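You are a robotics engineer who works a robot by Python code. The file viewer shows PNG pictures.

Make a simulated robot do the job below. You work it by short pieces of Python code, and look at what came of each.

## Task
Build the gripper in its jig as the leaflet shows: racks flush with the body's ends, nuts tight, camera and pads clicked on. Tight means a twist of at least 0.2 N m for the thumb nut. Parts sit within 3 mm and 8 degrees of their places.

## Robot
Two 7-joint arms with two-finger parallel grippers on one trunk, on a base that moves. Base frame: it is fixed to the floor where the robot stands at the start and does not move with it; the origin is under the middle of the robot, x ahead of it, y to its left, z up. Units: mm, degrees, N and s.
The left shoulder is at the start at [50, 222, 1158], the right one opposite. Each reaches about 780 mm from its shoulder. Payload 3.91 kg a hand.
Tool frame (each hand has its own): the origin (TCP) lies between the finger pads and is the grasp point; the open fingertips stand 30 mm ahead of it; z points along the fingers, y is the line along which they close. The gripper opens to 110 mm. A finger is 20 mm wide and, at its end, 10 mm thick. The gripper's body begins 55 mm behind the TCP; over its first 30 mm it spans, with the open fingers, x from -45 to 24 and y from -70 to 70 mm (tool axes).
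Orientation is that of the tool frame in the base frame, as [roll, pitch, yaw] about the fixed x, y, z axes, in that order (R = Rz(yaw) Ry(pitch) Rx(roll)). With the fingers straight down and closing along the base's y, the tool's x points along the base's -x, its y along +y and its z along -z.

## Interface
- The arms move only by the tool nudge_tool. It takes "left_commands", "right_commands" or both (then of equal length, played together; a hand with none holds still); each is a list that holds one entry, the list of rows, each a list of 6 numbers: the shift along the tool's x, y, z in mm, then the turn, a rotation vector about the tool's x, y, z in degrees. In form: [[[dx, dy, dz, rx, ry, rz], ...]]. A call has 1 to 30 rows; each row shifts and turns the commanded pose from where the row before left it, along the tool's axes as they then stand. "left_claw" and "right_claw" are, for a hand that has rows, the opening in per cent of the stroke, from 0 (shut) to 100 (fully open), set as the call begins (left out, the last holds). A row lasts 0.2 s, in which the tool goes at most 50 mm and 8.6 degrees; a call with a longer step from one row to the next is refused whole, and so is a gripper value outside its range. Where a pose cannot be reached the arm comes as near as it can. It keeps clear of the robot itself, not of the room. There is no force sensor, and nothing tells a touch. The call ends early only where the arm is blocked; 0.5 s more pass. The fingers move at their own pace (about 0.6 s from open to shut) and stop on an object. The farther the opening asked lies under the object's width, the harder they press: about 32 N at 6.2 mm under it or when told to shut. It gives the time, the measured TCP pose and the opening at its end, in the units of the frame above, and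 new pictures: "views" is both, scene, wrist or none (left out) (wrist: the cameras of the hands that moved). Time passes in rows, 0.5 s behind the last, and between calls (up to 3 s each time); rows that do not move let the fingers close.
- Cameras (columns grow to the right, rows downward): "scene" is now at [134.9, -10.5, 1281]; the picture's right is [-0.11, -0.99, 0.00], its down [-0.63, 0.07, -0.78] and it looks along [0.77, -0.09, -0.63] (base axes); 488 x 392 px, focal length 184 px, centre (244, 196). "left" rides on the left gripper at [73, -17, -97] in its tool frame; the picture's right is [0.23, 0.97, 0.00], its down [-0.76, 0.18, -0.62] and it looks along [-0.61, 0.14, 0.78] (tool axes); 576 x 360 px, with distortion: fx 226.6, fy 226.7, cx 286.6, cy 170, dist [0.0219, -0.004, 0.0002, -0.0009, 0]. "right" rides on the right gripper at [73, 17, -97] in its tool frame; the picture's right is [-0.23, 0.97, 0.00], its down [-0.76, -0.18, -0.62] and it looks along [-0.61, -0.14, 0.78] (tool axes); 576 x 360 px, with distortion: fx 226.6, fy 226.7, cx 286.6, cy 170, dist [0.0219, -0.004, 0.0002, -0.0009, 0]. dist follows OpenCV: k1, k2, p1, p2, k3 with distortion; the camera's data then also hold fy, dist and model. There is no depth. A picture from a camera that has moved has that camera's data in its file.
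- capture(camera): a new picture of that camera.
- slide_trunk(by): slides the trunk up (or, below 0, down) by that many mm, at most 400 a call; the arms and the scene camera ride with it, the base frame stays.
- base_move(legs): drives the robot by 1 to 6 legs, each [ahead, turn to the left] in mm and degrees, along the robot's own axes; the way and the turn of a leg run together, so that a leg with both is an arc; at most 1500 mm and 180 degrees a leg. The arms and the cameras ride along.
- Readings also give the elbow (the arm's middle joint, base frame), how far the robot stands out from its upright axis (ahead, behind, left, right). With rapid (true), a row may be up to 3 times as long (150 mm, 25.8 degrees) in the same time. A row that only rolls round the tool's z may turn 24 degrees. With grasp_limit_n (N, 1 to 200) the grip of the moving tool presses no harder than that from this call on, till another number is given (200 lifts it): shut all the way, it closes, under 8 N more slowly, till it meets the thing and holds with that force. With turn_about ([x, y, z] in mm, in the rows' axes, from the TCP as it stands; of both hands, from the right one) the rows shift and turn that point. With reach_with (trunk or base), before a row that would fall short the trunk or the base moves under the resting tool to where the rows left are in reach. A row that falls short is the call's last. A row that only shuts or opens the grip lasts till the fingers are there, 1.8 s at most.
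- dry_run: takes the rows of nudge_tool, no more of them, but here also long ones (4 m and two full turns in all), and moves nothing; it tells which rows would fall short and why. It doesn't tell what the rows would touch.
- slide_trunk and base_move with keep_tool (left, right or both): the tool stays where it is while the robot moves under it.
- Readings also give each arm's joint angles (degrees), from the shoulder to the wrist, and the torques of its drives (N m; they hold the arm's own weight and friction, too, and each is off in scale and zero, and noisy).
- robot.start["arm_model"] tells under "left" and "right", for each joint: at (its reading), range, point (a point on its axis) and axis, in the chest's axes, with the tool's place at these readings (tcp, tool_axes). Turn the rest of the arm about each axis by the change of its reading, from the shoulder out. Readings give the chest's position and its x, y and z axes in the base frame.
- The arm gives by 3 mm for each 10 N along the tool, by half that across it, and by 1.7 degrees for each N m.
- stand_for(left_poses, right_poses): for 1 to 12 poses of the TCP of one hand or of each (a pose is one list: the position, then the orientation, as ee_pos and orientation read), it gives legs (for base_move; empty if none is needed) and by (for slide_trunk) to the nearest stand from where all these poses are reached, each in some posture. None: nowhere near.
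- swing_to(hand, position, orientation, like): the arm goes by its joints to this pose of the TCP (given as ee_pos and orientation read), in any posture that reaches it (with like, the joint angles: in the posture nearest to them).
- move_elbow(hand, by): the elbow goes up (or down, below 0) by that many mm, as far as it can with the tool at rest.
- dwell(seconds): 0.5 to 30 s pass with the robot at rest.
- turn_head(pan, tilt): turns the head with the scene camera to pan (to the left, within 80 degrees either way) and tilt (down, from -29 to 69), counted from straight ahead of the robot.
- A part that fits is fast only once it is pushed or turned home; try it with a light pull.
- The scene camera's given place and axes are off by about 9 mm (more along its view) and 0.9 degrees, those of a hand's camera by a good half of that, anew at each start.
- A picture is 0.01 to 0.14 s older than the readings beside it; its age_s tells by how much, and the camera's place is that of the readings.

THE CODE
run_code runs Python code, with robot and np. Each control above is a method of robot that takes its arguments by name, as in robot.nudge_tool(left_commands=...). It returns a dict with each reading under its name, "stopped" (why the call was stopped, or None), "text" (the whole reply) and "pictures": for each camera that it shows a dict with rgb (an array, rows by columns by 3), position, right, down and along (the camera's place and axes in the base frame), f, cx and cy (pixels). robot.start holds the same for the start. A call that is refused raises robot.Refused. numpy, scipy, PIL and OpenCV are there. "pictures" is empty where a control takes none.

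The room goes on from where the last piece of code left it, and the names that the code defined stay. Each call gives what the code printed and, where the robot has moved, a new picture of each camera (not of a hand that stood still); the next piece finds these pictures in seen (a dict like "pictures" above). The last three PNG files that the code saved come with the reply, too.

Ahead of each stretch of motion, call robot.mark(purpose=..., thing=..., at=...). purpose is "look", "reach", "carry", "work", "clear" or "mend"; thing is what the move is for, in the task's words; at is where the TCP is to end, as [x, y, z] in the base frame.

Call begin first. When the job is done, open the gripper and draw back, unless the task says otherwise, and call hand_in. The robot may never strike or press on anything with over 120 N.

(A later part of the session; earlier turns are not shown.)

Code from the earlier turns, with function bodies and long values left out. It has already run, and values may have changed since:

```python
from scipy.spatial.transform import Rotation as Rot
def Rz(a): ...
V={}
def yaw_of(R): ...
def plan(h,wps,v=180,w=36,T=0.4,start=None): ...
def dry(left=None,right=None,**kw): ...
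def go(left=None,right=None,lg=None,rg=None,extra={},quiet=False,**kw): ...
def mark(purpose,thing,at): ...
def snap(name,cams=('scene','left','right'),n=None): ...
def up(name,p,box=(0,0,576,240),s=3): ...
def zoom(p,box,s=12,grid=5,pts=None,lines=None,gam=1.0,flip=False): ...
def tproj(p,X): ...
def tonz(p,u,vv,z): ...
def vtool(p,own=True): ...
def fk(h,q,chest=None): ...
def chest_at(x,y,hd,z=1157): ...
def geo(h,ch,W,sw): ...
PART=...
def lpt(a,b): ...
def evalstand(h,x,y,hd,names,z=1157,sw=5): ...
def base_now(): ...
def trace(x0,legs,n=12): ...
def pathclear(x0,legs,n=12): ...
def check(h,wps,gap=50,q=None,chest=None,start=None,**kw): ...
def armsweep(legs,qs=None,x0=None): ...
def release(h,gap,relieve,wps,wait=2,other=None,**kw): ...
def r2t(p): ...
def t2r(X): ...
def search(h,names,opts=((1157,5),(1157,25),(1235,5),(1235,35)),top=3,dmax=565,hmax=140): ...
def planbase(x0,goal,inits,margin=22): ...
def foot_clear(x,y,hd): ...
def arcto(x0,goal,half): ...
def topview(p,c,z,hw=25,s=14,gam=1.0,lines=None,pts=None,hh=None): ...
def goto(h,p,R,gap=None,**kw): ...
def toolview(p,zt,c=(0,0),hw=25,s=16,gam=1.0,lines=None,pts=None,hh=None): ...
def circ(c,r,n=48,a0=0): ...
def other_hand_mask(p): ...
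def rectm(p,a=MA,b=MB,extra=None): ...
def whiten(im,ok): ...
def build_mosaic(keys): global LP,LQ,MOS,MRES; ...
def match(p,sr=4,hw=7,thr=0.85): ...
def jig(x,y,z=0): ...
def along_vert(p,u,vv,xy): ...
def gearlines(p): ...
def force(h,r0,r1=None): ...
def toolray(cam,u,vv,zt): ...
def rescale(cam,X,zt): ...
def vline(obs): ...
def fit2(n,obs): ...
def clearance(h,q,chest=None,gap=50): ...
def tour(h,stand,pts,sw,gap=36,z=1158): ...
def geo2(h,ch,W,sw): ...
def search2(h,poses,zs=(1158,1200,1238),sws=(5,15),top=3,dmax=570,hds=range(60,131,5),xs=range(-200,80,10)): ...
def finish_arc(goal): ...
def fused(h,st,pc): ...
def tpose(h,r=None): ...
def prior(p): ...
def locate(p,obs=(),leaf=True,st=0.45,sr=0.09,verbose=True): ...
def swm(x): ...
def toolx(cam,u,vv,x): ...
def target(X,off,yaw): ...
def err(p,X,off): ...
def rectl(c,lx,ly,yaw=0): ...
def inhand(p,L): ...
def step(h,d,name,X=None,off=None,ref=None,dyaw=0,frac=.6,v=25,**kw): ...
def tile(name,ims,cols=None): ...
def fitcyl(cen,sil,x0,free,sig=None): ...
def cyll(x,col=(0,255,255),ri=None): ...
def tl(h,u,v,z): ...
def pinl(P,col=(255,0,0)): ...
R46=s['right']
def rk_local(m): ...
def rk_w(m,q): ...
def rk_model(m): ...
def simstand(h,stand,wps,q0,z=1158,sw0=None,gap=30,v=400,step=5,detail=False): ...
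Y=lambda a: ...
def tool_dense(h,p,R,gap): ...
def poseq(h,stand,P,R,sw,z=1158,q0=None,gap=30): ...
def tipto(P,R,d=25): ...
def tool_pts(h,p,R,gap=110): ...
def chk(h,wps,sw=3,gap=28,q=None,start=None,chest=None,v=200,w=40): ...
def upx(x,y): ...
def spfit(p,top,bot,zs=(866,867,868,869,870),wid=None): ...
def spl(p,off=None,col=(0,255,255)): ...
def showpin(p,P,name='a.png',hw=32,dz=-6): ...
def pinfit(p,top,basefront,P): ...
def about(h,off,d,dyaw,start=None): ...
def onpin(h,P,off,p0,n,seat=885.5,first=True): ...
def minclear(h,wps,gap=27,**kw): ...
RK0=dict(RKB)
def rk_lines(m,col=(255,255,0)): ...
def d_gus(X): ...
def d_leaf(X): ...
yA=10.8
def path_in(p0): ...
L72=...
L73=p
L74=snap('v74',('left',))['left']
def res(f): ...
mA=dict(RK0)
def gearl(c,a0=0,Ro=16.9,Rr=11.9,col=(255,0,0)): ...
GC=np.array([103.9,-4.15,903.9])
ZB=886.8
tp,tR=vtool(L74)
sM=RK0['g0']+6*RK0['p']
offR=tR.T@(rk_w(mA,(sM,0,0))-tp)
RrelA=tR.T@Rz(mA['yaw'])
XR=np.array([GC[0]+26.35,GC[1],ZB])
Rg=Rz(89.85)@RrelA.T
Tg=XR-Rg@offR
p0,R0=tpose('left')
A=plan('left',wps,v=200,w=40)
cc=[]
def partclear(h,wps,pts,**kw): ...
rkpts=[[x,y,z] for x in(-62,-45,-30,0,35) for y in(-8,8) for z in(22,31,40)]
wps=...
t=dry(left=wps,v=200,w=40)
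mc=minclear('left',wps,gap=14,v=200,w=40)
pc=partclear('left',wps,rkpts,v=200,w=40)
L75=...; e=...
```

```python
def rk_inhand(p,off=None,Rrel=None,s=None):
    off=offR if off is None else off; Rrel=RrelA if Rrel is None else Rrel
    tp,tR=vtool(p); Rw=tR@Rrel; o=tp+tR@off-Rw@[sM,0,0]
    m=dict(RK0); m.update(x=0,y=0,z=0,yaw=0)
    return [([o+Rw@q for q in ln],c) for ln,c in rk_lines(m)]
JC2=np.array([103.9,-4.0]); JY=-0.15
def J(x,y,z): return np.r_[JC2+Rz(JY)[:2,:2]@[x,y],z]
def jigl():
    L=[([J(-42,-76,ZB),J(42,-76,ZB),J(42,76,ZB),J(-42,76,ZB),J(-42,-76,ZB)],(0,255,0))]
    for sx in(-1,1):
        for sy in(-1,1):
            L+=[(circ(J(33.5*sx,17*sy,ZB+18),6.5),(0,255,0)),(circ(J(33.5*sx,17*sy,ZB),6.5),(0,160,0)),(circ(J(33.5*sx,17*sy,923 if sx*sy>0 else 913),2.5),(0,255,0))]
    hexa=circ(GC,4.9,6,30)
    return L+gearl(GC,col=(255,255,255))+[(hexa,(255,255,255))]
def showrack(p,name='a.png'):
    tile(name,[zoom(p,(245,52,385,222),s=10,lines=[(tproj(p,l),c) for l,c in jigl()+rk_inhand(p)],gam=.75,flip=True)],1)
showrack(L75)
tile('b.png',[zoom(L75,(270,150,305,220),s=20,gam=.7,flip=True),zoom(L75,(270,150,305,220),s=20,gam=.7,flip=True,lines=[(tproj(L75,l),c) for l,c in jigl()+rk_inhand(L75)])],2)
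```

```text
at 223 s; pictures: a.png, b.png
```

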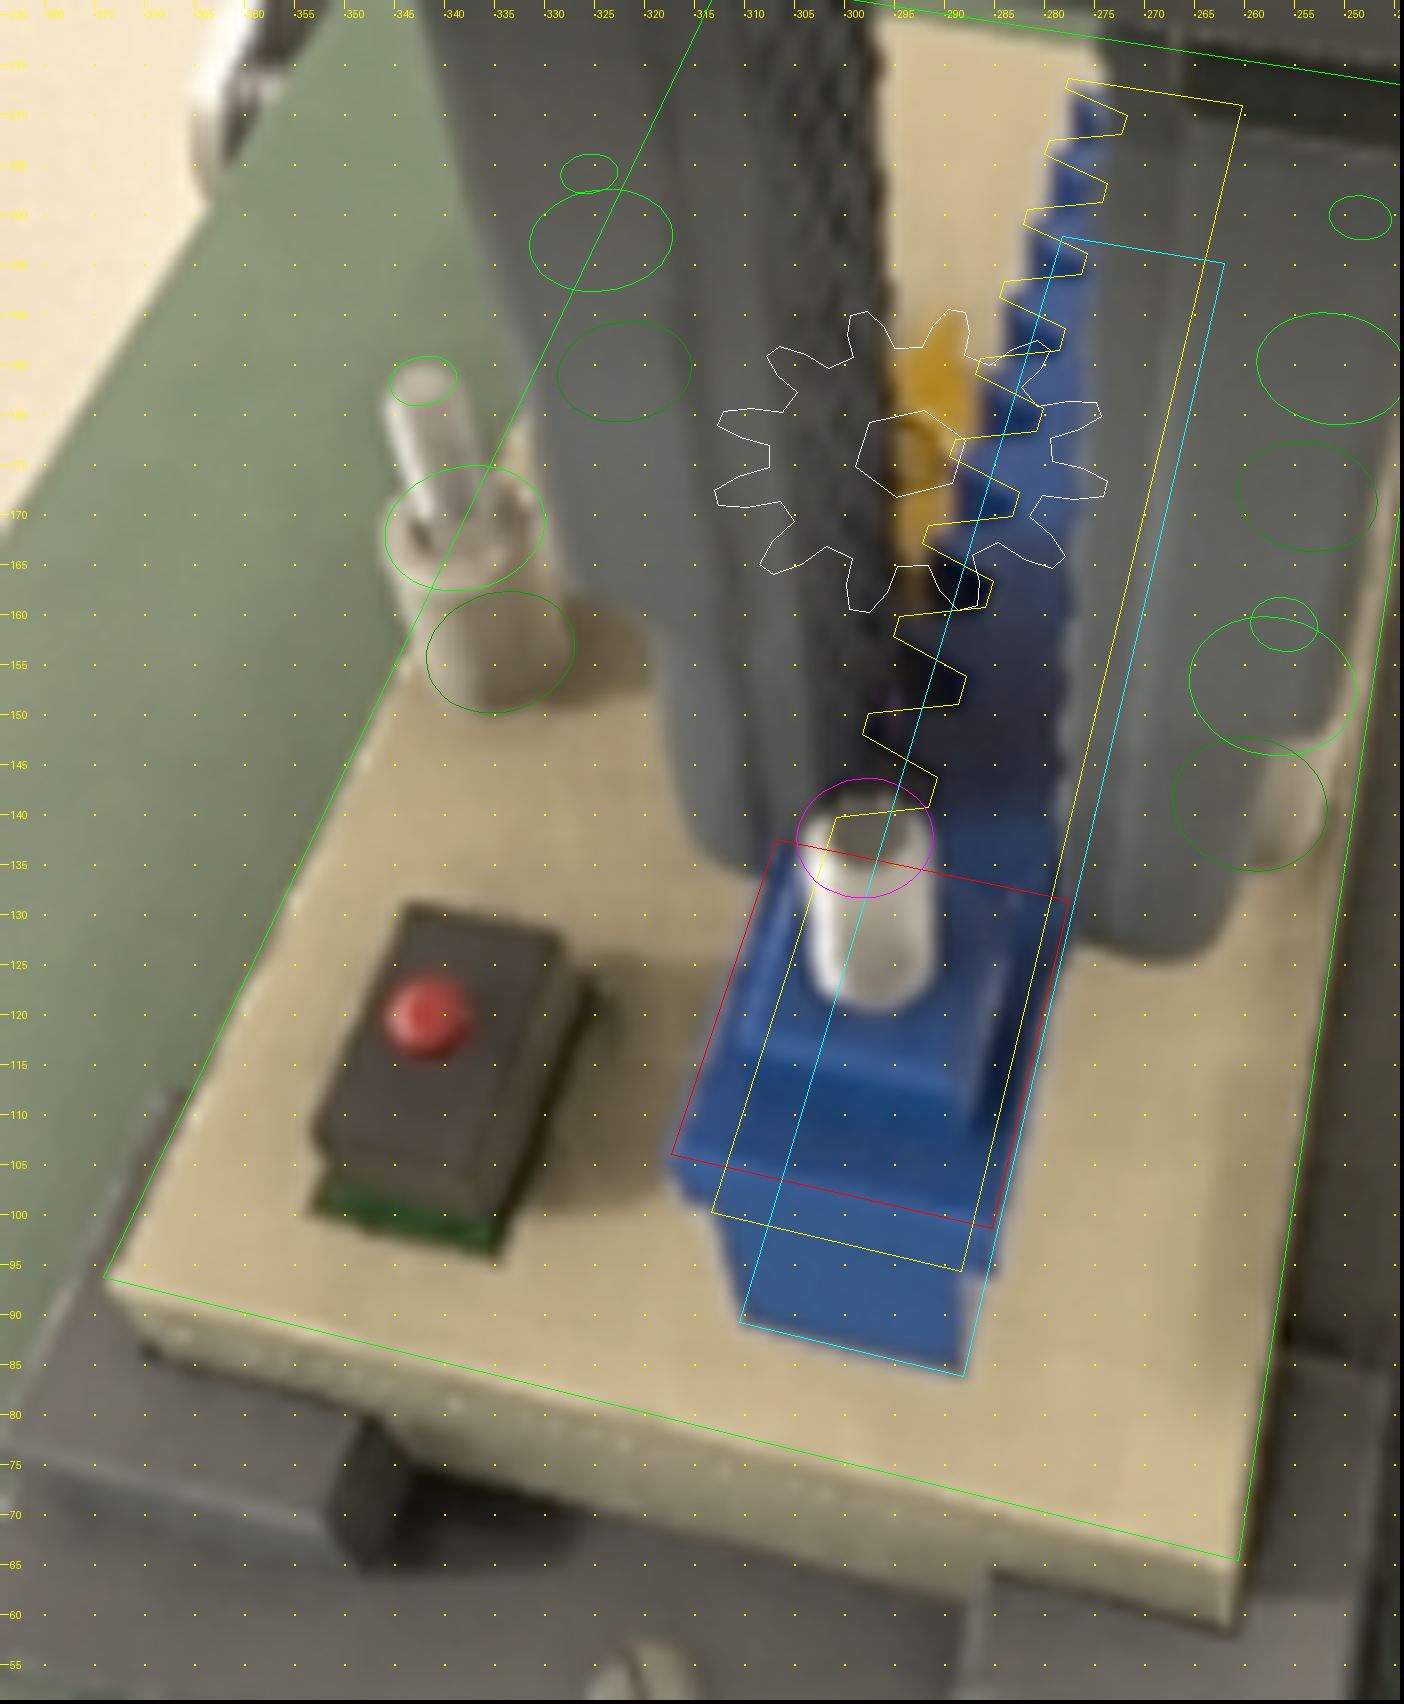

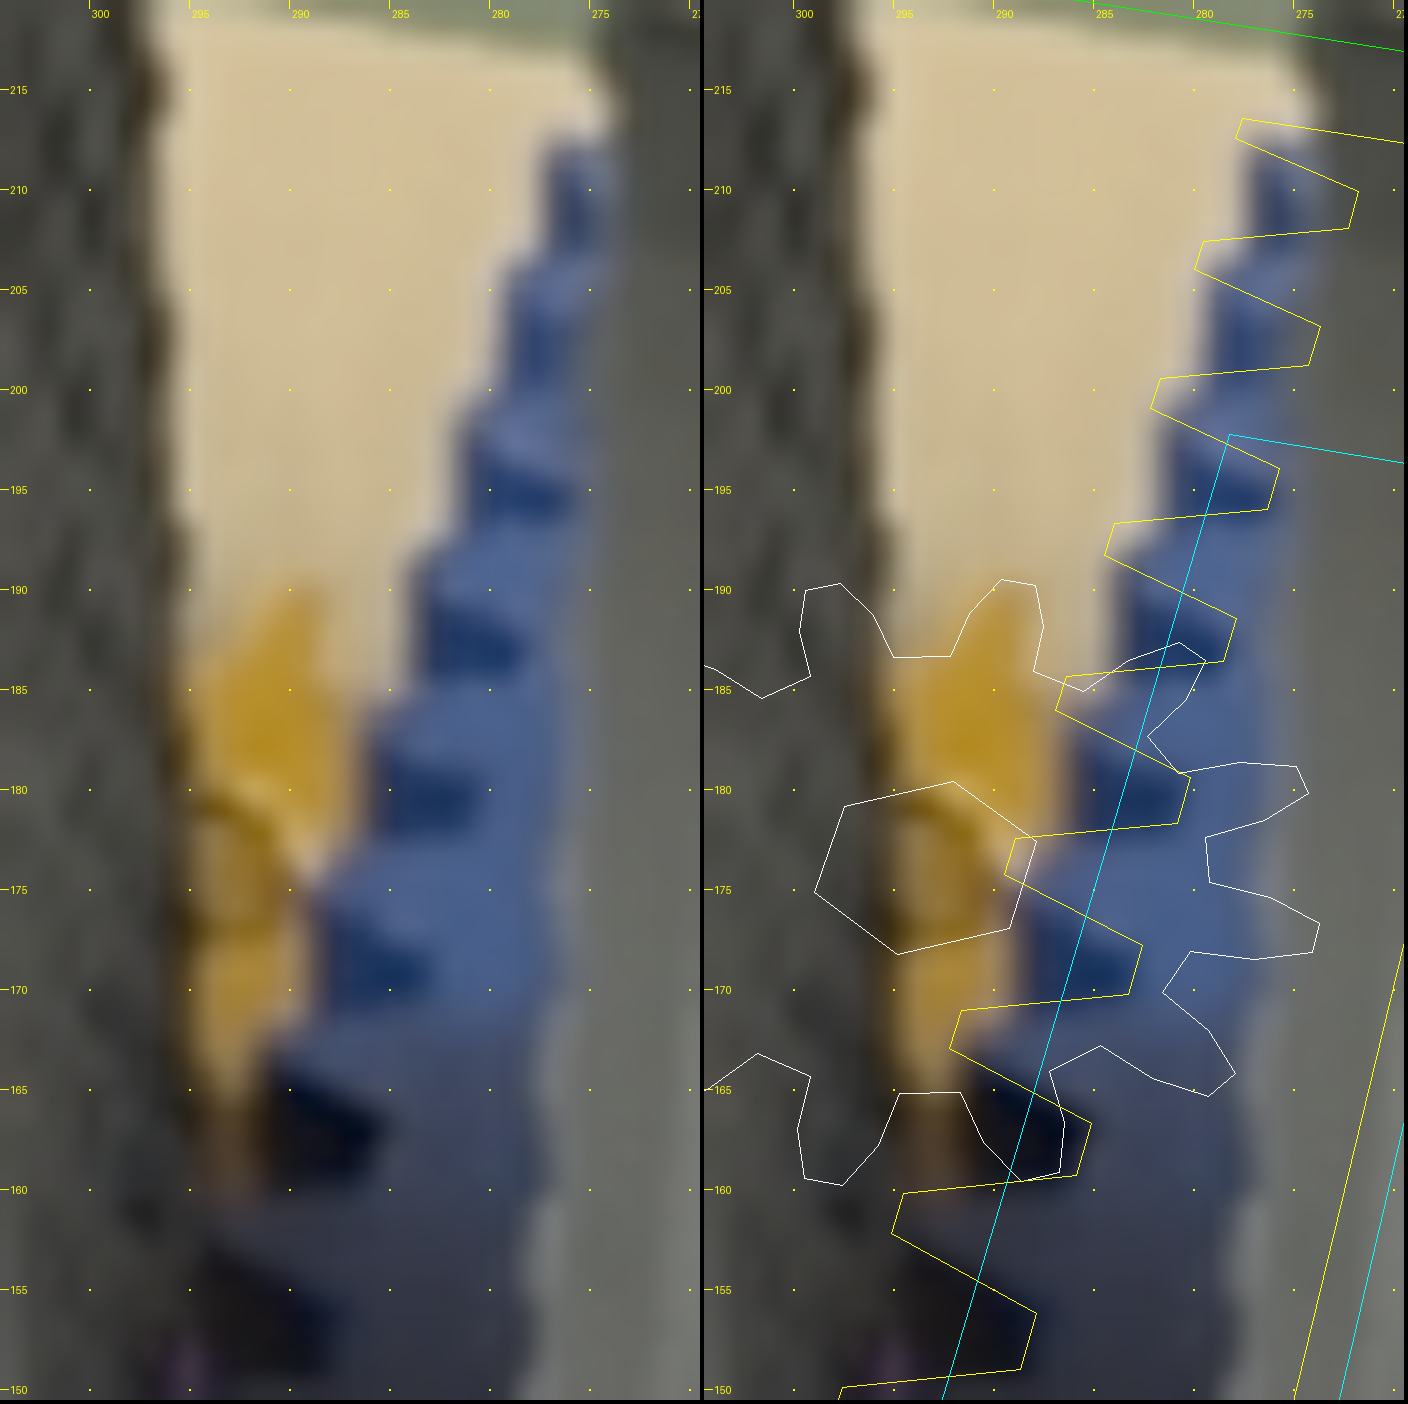

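```python
p,e=step('left',e+[-0.1,0.1,19.6],'v76',XR,offR,ref=L75,v=25,frac=.5); L76=p; showrack(p)
```

```text
left [122.82, -46.43, 945.56] read [123.7 -46.9 945.1] yaw 89.63 z-axis [0.2, -0.34] gap 13.2 
   q [88.5, 28.3, -92.3, 45.7, -89.2, 86.6, 21.5] tq [14.44, -0.88, 3.7, 0.47, -0.15, -0.21, 0.19] elb [ 211.7  229.7 1151. ]
t 223.9 stopped None base [-110.2  579.6] -94.5 chest [-109.2  575.8 1158.6]
('v76', 'left') n 61 corr [-0.2  0.4  0.5] rms 0.14 pts [] tool [122.66, -45.8, 946.16]
part at [130.13, -4.33, 906.41] yaw 89.63 error [0.12, 0.18, -19.61]
force ([0.7, 0.2, 0.1], -0.11)
at 224 s; pictures: scene, left, a.png
```

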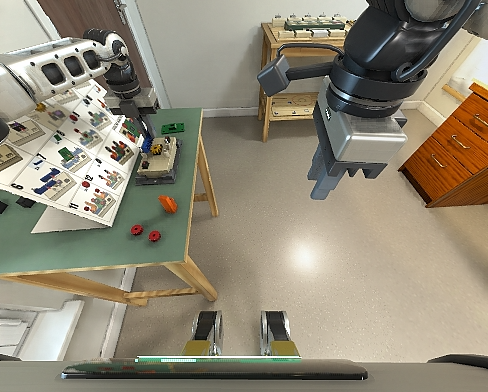

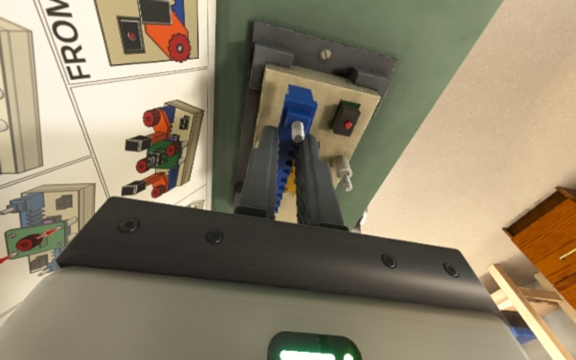

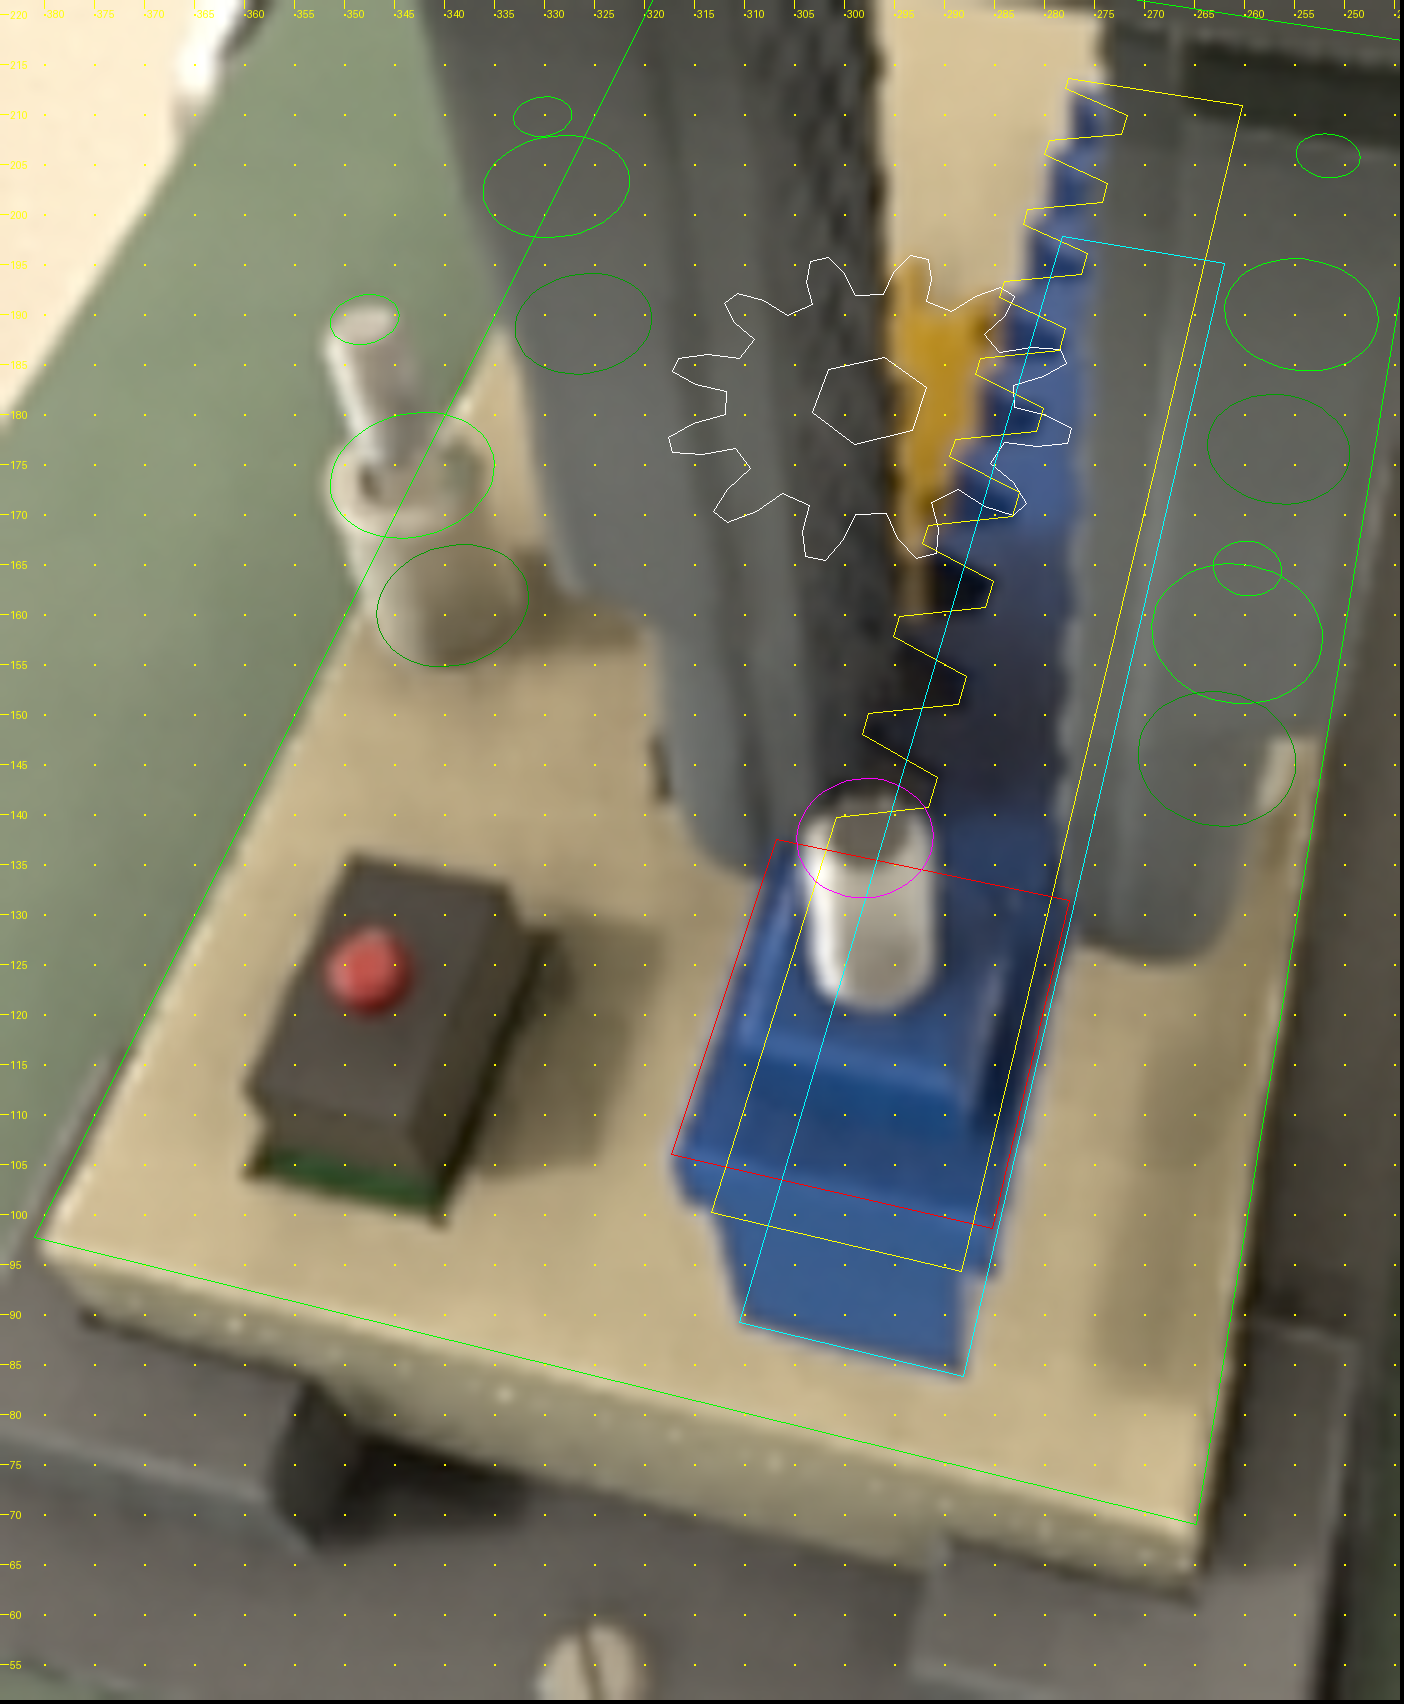

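```python
p,e=step('left',[0.05,0.2,-4.0],'v77',XR,offR,ref=L76,v=15,frac=.2); L77=p; showrack(p)
```

```text
left [122.27, -46.66, 941.71] read [122.3 -47.9 941.3] yaw 89.66 z-axis [0.28, -0.38] gap 13.2 
   q [88.1, 28.2, -92.4, 45.6, -89.2, 86.3, 21.4] tq [15.04, -0.47, 3.69, 0.07, -0.19, -0.21, 0.12] elb [ 212.1  231.8 1147.9]
t 224.7 stopped None base [-110.2  579.6] -94.5 chest [-109.2  575.7 1158.6]
('v77', 'left') n 61 corr [-0.2  0.6  0.3] rms 0.15 pts [] tool [122.09, -45.8, 942.19]
part at [129.59, -4.3, 902.48] yaw 89.61 error [0.66, 0.15, -15.68]
force ([-0.5, 0.2, -0.9], 0.06)
at 225 s; pictures: scene, left, a.png
```

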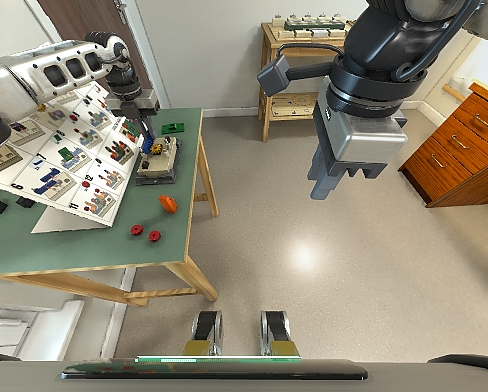

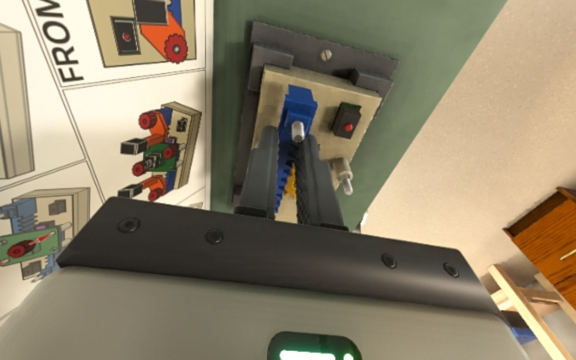

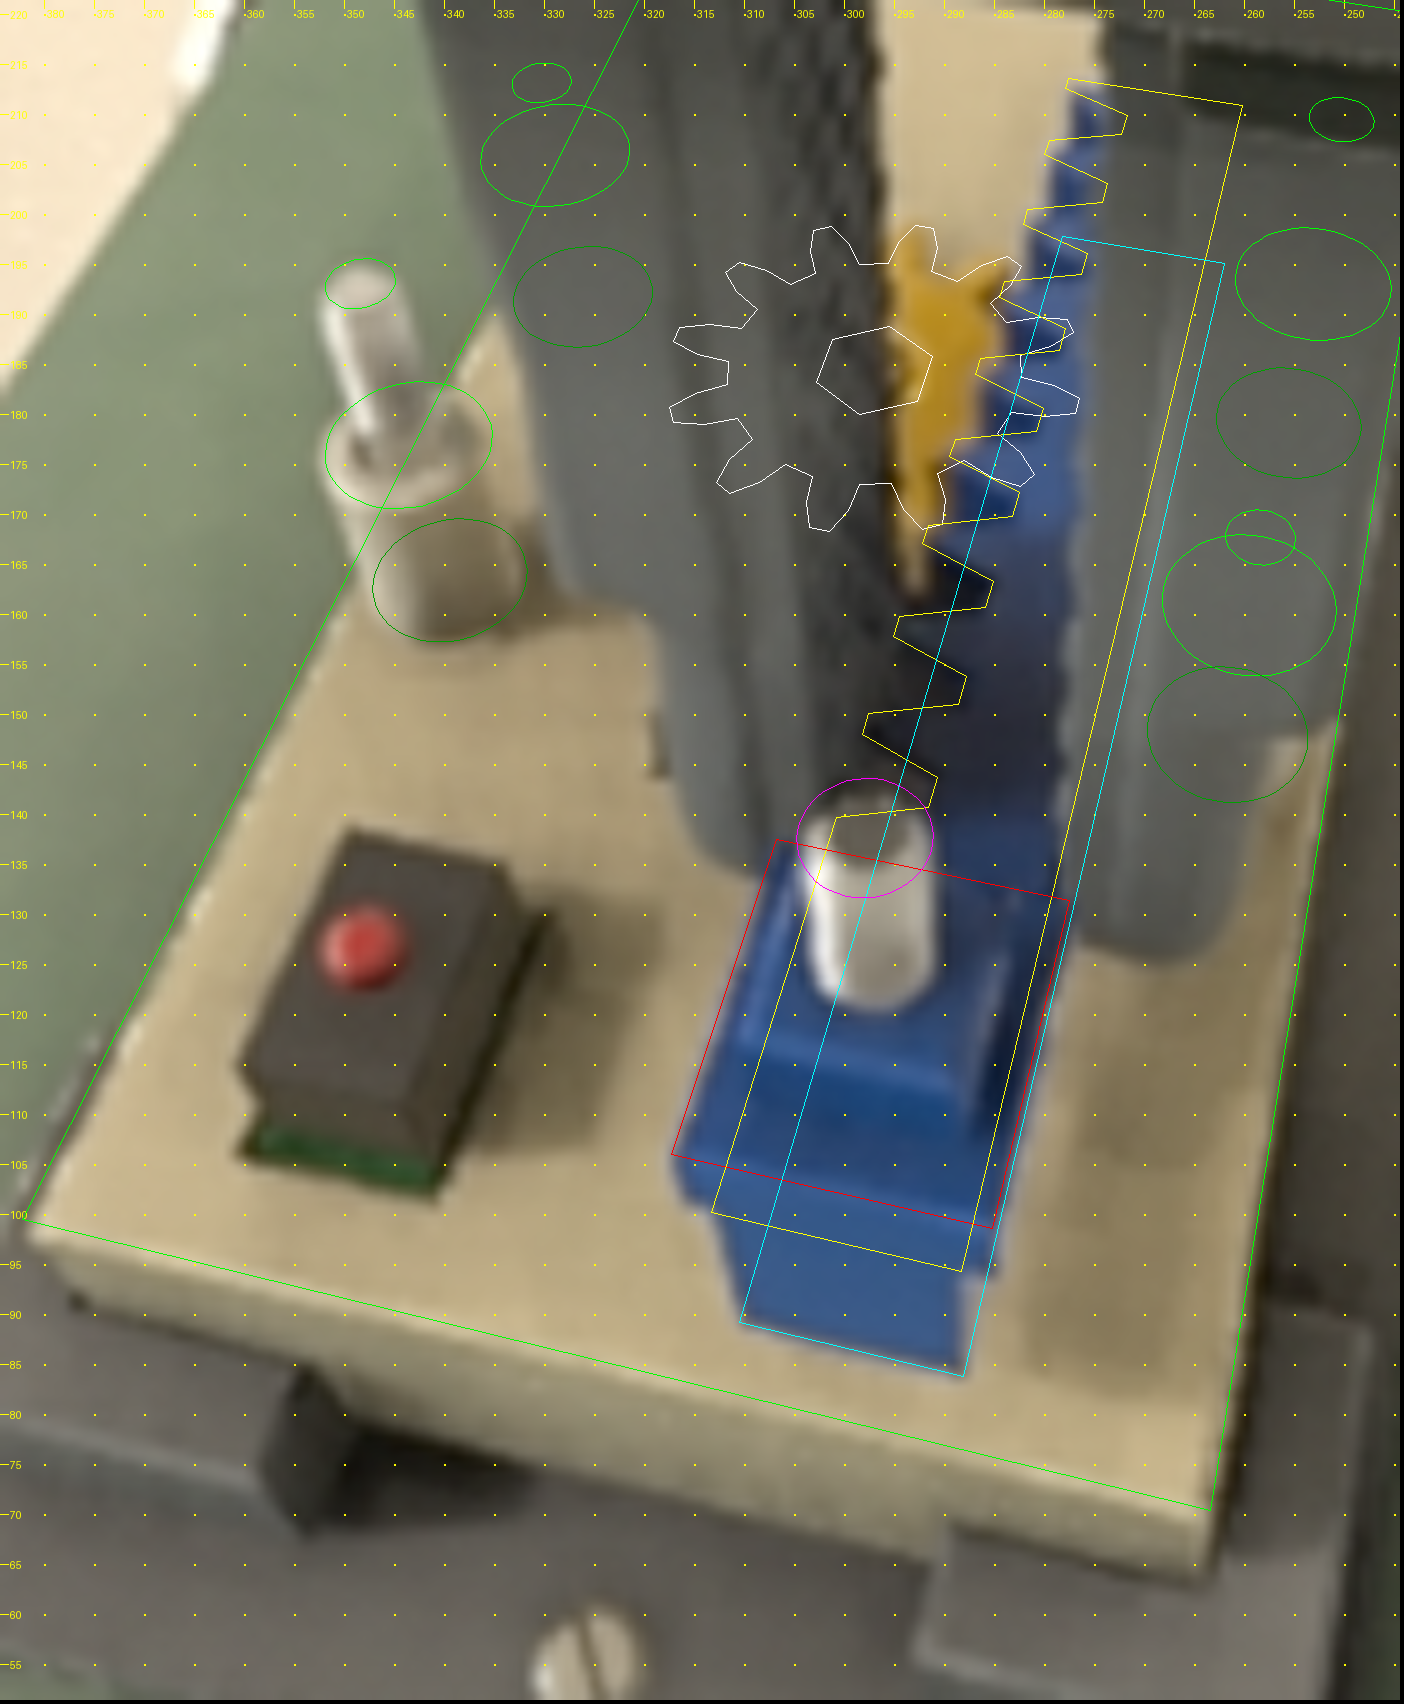

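```python
p,e=step('left',[0.55,0.1,-4.0],'v78',XR,offR,ref=L76,v=20,frac=.5); f=force('left',L76['st'])
if f[0][2]<3 and e[2]>-12.8:
    p,e=step('left',[e[0]*.7,e[1]*.7,e[2]-.4],'v79',XR,offR,ref=L76,v=25,frac=.3)
L79=p; showrack(p)
```

```text
left [123.78, -46.27, 938.08] read [124.3 -46.8 938.2] yaw 89.58 z-axis [0.31, -0.39] gap 13.2 
   q [87.7, 28.2, -92.4, 45.4, -89.3, 85.9, 21.3] tq [14.79, -0.27, 3.71, 0.09, -0.15, -0.19, 0.09] elb [ 209.4  227.  1148.7]
t 225.5 stopped None base [-110.2  579.6] -94.5 chest [-109.2  575.7 1158.6]
('v78', 'left') n 56 corr [-0.9  0.3  0. ] rms 0.13 pts [] tool [122.82, -45.81, 938.25]
part at [130.3, -4.32, 898.51] yaw 89.62 error [-0.05, 0.17, -11.71]
force ([-0.5, -0.0, -0.6], 0.09)
left [122.59, -46.46, 927.04] read [124.  -46.9 926.7] yaw 89.56 z-axis [0.21, -0.36] gap 13.2 
   q [86.6, 27.8, -92.5, 44.7, -89.5, 84.8, 21.0] tq [13.32, -0.21, 3.69, -0.25, -0.06, -0.1, 0.12] elb [ 205.   227.5 1140.2]
t 226.6 stopped None base [-110.2  579.6] -94.5 chest [-109.2  576.  1158.6]
('v79', 'left') n 50 corr [-0.3  0.4 -0. ] rms 0.16 pts [] tool [122.33, -45.86, 927.18]
part at [129.83, -4.34, 887.47] yaw 89.60 error [0.42, 0.19, -0.67]
force ([-0.3, -0.5, 1.1], 0.05)
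at 227 s; pictures: scene, left, a.png
```

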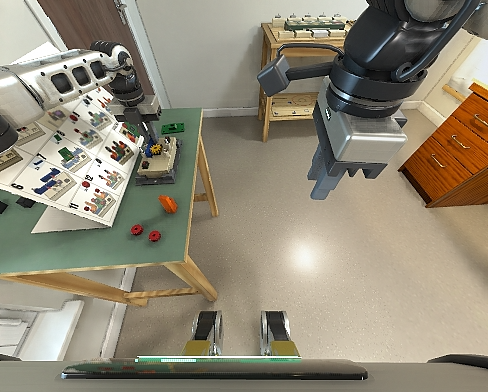

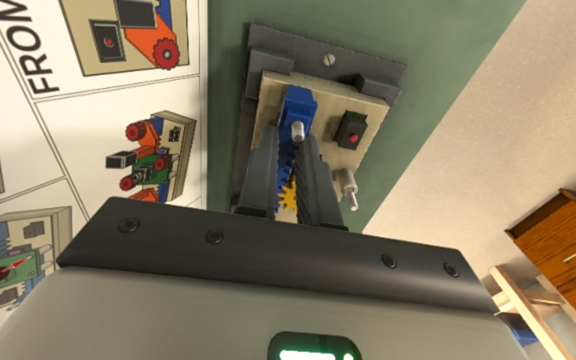

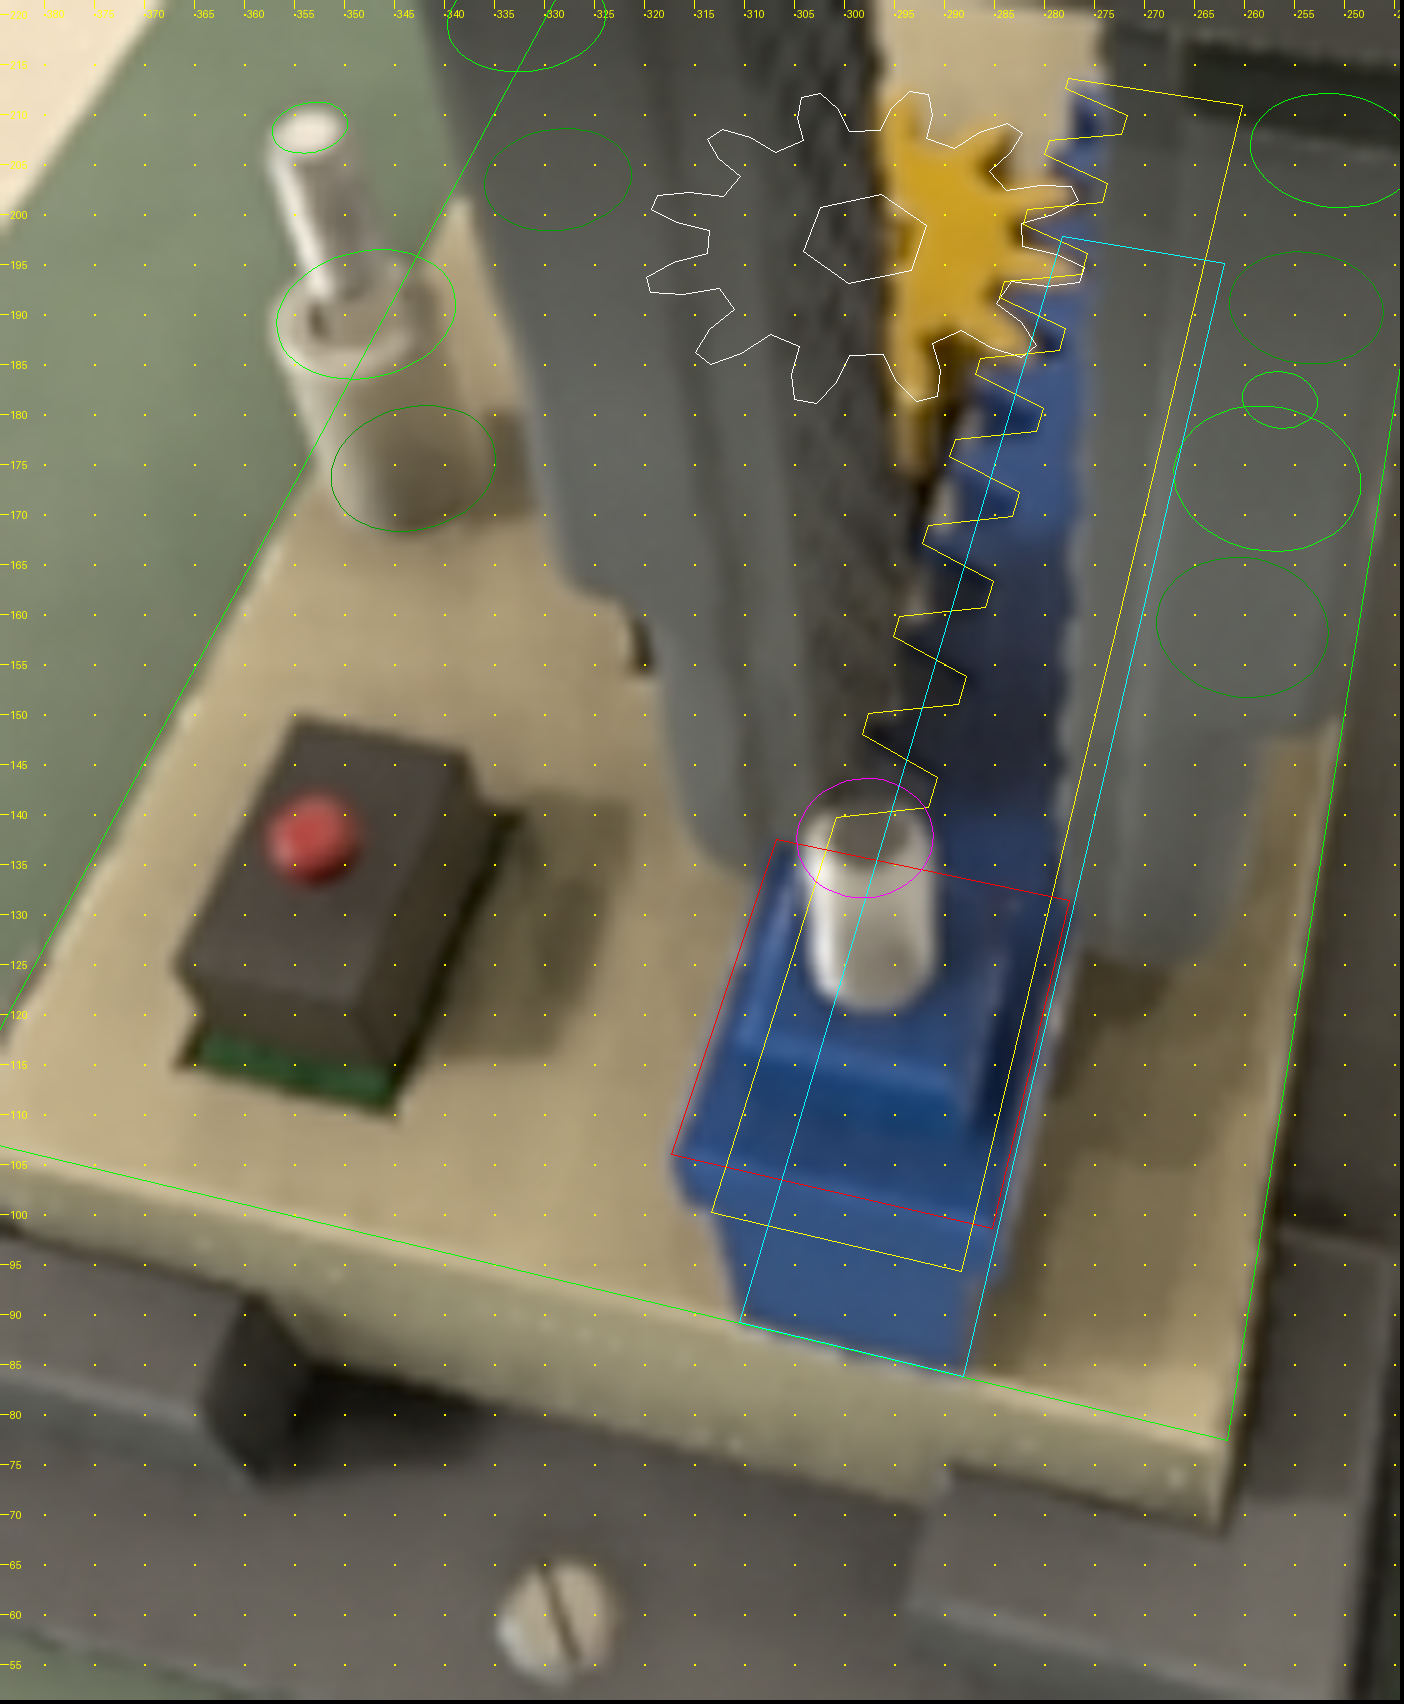

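```python
p0,R0=tpose('left')
mark('clear','rack',p0+[0,0,55])
release('left',24,[0,0,0],[(p0+[0,0,55],R0)],v=120)
s=snap('v80',('left','scene')); L80=s['left']; locate(L80)
mR=dict(RK0); mR.update(x=130.2,y=-80.1,z=ZB,yaw=89.85)
tile('a.png',[zoom(L80,(245,35,365,185),s=10,lines=[(tproj(L80,l),c) for l,c in rk_lines(mR)],gam=.75,flip=True)],1)
print(PART)
print('nuts',tonz(L72,*upx(1252,650),863.5),tonz(L73,120.5,40,863.5))
```

```text
left [121.89, -45.74, 981.18] read [122.4 -46.5 981.2] yaw 89.69 z-axis [0.12, -0.23] gap 24.1 
   q [91.8, 28.4, -91.5, 46.0, -88.7, 90.5, 21.6] tq [14.79, -1.12, 3.88, -0.7, -0.12, -0.07, 0.22] elb [ 212.3  228.1 1167.9]
t 228.6 stopped None base [-110.2  579.6] -94.5 chest [-109.2  575.8 1158.6]
('v80', 'left') n 79 corr [0.4 0.2 0.3] rms 0.13 pts [] tool [122.32, -45.34, 981.56]
{'gear': (459, 215), 'sp3': (388, 280), 'sp2': (317, 274), 'sp1': (248, 256), 'rackA': (455, 81), 'pad1': (496, 149), 'pad2': (428, 134), 'nut1': (70, 263), 'nut2': (113, 245), 'f1': (60, 200), 'jig': (104, -4), 'jigR': (104, -75), 'jigL': (104, 65), 'sw2': (498, -171), 'sp4': (506, -121), 'sw1': (42, -251), 'rackB': (446, -205), 'nut3': (423, -19), 'nut4': (427, -118), 'cover': (90, -180), 'camera': (218, -254), 'f2': (345, -262)}
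nuts [422.4 -19.  863.5] [422.7 -19.2 863.5]
at 229 s; pictures: scene, left, a.png
```

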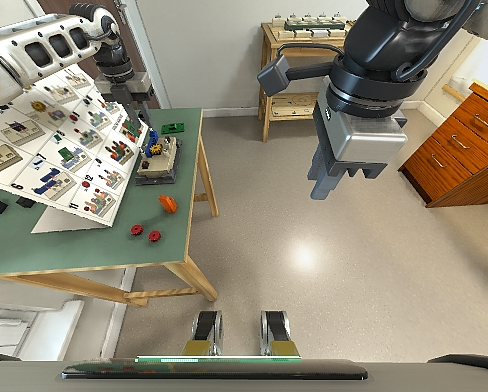

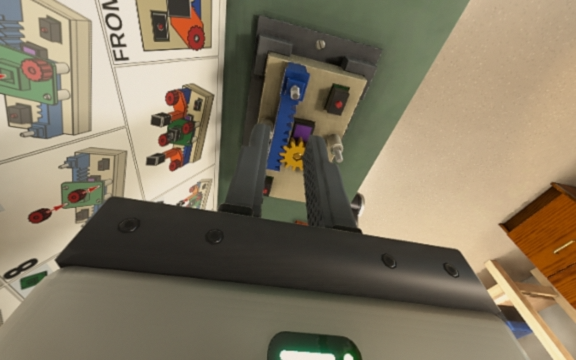

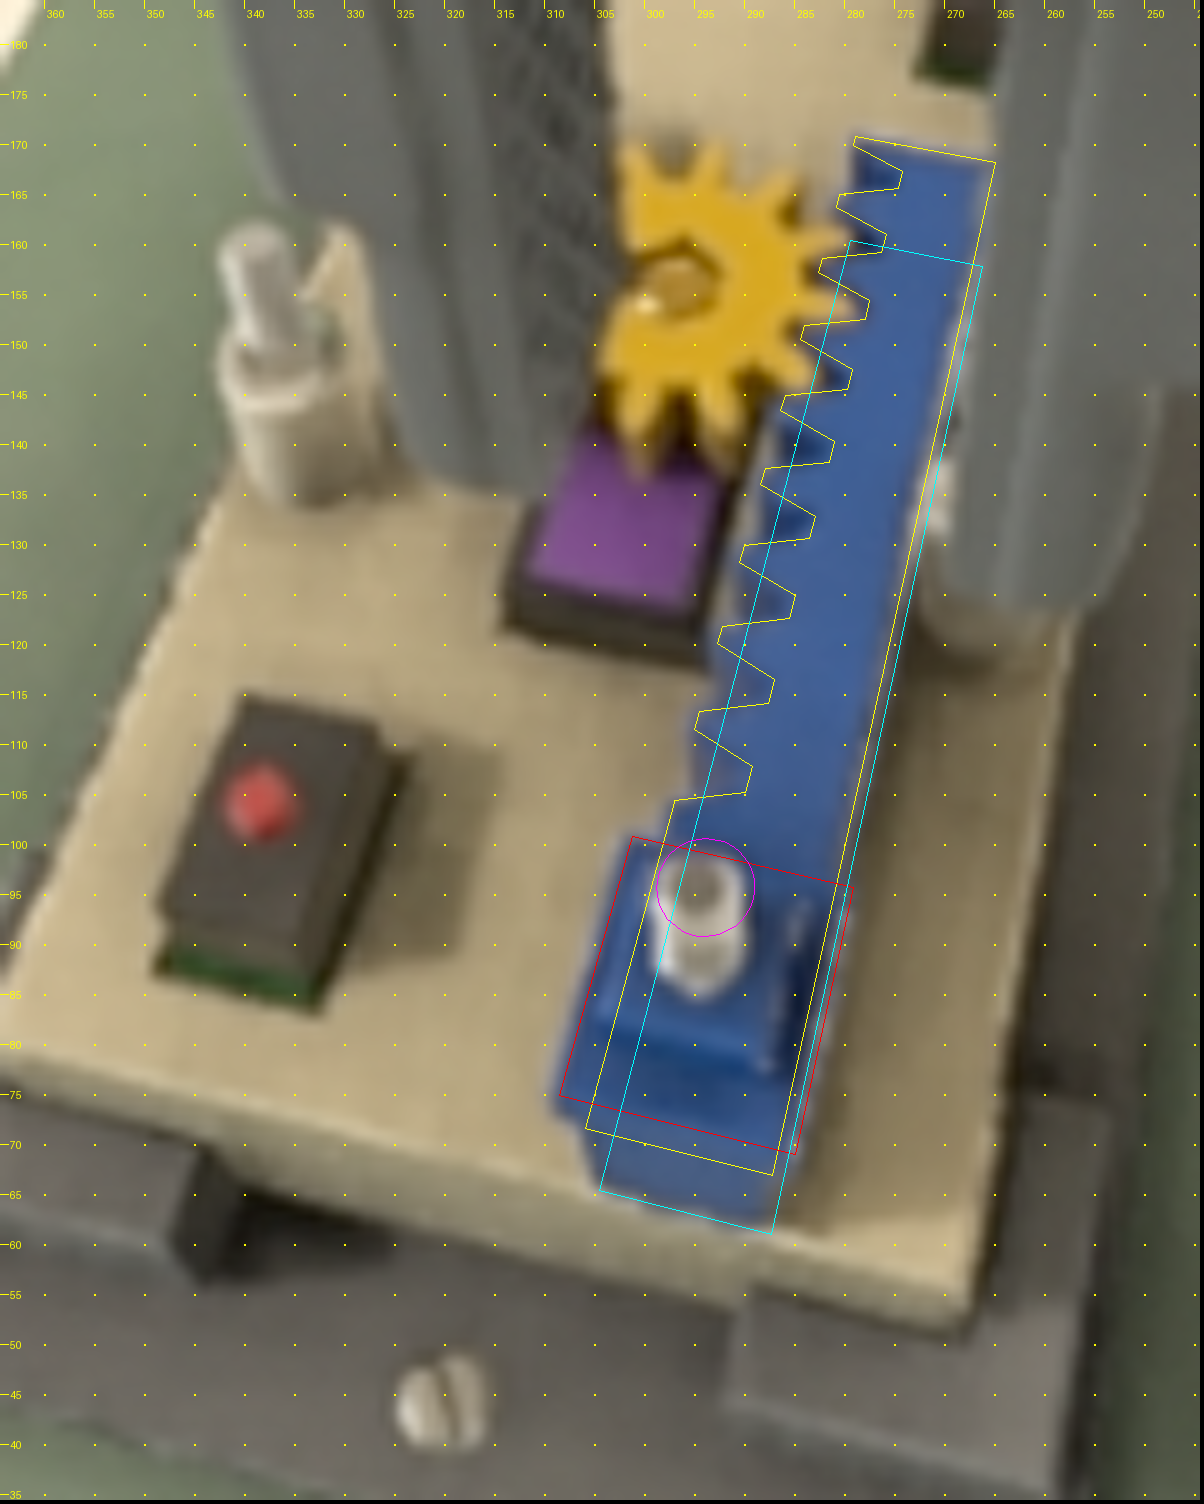

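```python
PR_=[('rackB',[442.4,-208,891],Y(79),12),('nut3',[422.5,-19,885],Y(70),12),('nut3up',[435,-25,930],Y(70),8),('nut4',[427,-118,885],Y(70),12),('corr',[330,-300,960],Y(79),0),('corr2',[220,-290,990],Y(79),0),
 ('jigRack',[85,37,927],Y(90),-4),('BL',[137.4,13,940],Y(30),-4),('FR',[70,-21,940],Y(30),-4),('cover',[90,-180,890],Y(10),3),('cam',[218,-254,895],Y(60),8),('f2',[345,-262,935],Y(60),5)]
res_=[]
for x in (-140,-110,-80,-50,-20,10):
    y=[y for y in range(-500,-700,-2) if foot_clear(x,y,100)[0]>=27][0]
    for hd in (95,100,105,110,115):
        o=[poseq('right',(x,y,hd),P,R,sw,1158) for n,P,R,sw in PR_]
        print((x,y,hd),'ik',[(PR_[i][0],round(a[1])) for i,a in enumerate(o) if a[1]>.6],'arm',[(PR_[i][0],round(a[2][0])) for i,a in enumerate(o) if a[2][0]<18],'wall',round(min(a[2][2] for a in o)))
```

```text
(-140, -572, 95) ik [('rackB', 7), ('nut3', 38), ('nut3up', 29)] arm [('nut3', -34), ('nut3up', -24)] wall 63
(-140, -572, 100) ik [('rackB', 8), ('nut3', 23), ('nut3up', 22)] arm [('nut3', -33), ('nut3up', -23)] wall 62
(-140, -572, 105) ik [('rackB', 10), ('nut3', 14), ('nut3up', 15)] arm [('nut3', -40), ('nut3up', -18)] wall 62
(-140, -572, 110) ik [('rackB', 12), ('nut3', 13), ('nut3up', 13), ('nut4', 1)] arm [('nut3', -37), ('nut3up', -15)] wall 61
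(-140, -572, 115) ik [('rackB', 15), ('nut3', 135), ('nut3up', 14), ('nut4', 3), ('corr', 19)] arm [('nut3up', -15)] wall 60
(-110, -588, 95) ik [('rackB', 1), ('nut3', 36), ('nut3up', 23)] arm [('nut3', -39), ('nut3up', -22)] wall 66
(-110, -588, 100) ik [('rackB', 2), ('nut3', 13), ('nut3up', 12)] arm [('nut3', -36), ('nut3up', -16)] wall 65
(-110, -588, 105) ik [('rackB', 4), ('nut3', 8), ('nut3up', 8)] arm [('nut3', -25), ('nut3up', -7)] wall 64
(-110, -588, 110) ik [('rackB', 6), ('nut3', 6), ('nut3up', 7)] arm [('nut3', -23), ('nut3up', -4), ('BL', 15), ('FR', 17)] wall 63
(-110, -588, 115) ik [('rackB', 9), ('nut3', 6), ('nut3up', 7)] arm [('nut3', -23), ('nut3up', -3), ('BL', 11), ('FR', 12)] wall 62
(-80, -602, 95) ik [('nut3', 39), ('nut3up', 17), ('corr2', 60)] arm [('nut3', -31), ('nut3up', -22)] wall 66
(-80, -602, 100) ik [('nut3', 6), ('nut3up', 6)] arm [('nut3', -22), ('nut3up', -2)] wall 66
(-80, -602, 105) ik [('nut3', 2), ('nut3up', 3)] arm [('nut3', -12), ('nut3up', 7), ('BL', 17)] wall 66
(-80, -602, 110) ik [('nut3', 1), ('nut3up', 1)] arm [('nut3', -8), ('nut3up', 11), ('BL', 8), ('FR', 12)] wall 66
(-80, -602, 115) ik [('rackB', 2), ('nut3up', 1), ('corr2', 10)] arm [('nut3', -7), ('nut3up', 11), ('BL', 2), ('FR', 5)] wall 65
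(-50, -610, 95) ik [('nut3', 9), ('nut3up', 4)] arm [('nut3', -25), ('nut3up', 1)] wall 55
(-50, -610, 100) ik [] arm [('nut3', -2), ('nut3up', 17)] wall 62
(-50, -610, 105) ik [] arm [('nut3', 8), ('BL', 9), ('FR', 16)] wall 66
(-50, -610, 110) ik [('corr2', 8)] arm [('nut3', 12), ('BL', -2), ('FR', 5)] wall 66
(-50, -610, 115) ik [('corr2', 20)] arm [('nut3', 13), ('BL', -10), ('FR', -3)] wall 66
(-20, -616, 95) ik [('jigRack', 20)] arm [('nut3', 1)] wall 25
(-20, -616, 100) ik [] arm [('nut3', 18)] wall 32
(-20, -616, 105) ik [] arm [('BL', 2), ('FR', 11), ('cover', 15)] wall 40
(-20, -616, 110) ik [('corr2', 12)] arm [('BL', -11), ('FR', -1), ('cover', 9)] wall 50
(-20, -616, 115) ik [('corr2', 28)] arm [('jigRack', 16), ('BL', -20), ('FR', -10), ('cover', 4)] wall 62
(10, -618, 95) ik [('jigRack', 25)] arm [] wall -3
(10, -618, 100) ik [] arm [('BL', 14), ('cover', 12)] wall 2
(10, -618, 105) ik [] arm [('BL', -7), ('FR', 6), ('cover', 2)] wall 10
(10, -618, 110) ik [('corr2', 15)] arm [('BL', -21), ('FR', -8), ('cover', -6)] wall 20
(10, -618, 115) ik [('corr2', 34)] arm [('jigRack', 10), ('BL', -32), ('FR', -17), ('cover', -13)] wall 32
at 229 s; pictures: none, as the robot has not moved
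```

```python
S80=V['v80']['scene']; S49=V['v49']['scene']
zoom(S49,(60,0,240,130),s=8,grid=10).save('a.png')
o=[poseq('right',(-25,-616,100),P,R,sw,1158) for n,P,R,sw in PR_]
ch=chest_at(-25,-616,100,1158)
for (n,P,R,sw),a in zip(PR_,o): print(n,np.round(a[0]),np.round(a[2]),'elbow',np.round(fk('right',a[0],ch)[2][3]))
up('b.png',R46,box=(0,0,300,360),s=3)
```

```text
rackB [  73.   95.  -89.   97.  -90.   74. -157.] [63. 55. 40.] elbow [ 480. -483. 1160.]
nut3 [  83.   53.  -98.   37.  -81.   78. -166.] [14. 14. 82.] elbow [ 373. -298. 1131.]
nut3up [  88.   56.  -97.   41.  -84.   84. -166.] [32. 33. 69.] elbow [ 386. -308. 1150.]
nut4 [  87.   77. -103.   77.  -87.   75. -151.] [50. 11. 68.] elbow [ 452. -396. 1150.]
corr [  92.  107.  -94.  133.  -92.   89. -133.] [63. 47. 37.] elbow [ 483. -545. 1154.]
corr2 [ 115.   85. -111.  139.  -85.   92. -105.] [112.  61.  51.] elbow [ 469. -436. 1170.]
jigRack [  85.   15.  -86.   31.  -95.   87. -154.] [ 79.  81. 329.] elbow [ 191. -231. 1133.]
BL [ 85.  30. -85.  52. -95.  89. -89.] [ 22.  50. 250.] elbow [ 270. -243. 1136.]
FR [ 85.  28. -86.  63. -95.  90. -75.] [ 29. 108. 262.] elbow [ 258. -240. 1134.]
cover [ 83.  48. -96. 110. -99.  81. -28.] [ 26.  78. 165.] elbow [ 355. -284. 1129.]
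cam [  91.   79. -108.  130. -101.   77.  -88.] [58. 16. 64.] elbow [ 456. -403. 1153.]
f2 [  83.  101.  -91.  124.  -93.   83. -117.] [20.  7. 37.] elbow [ 483. -513. 1162.]
at 229 s; pictures: a.png, b.png
```

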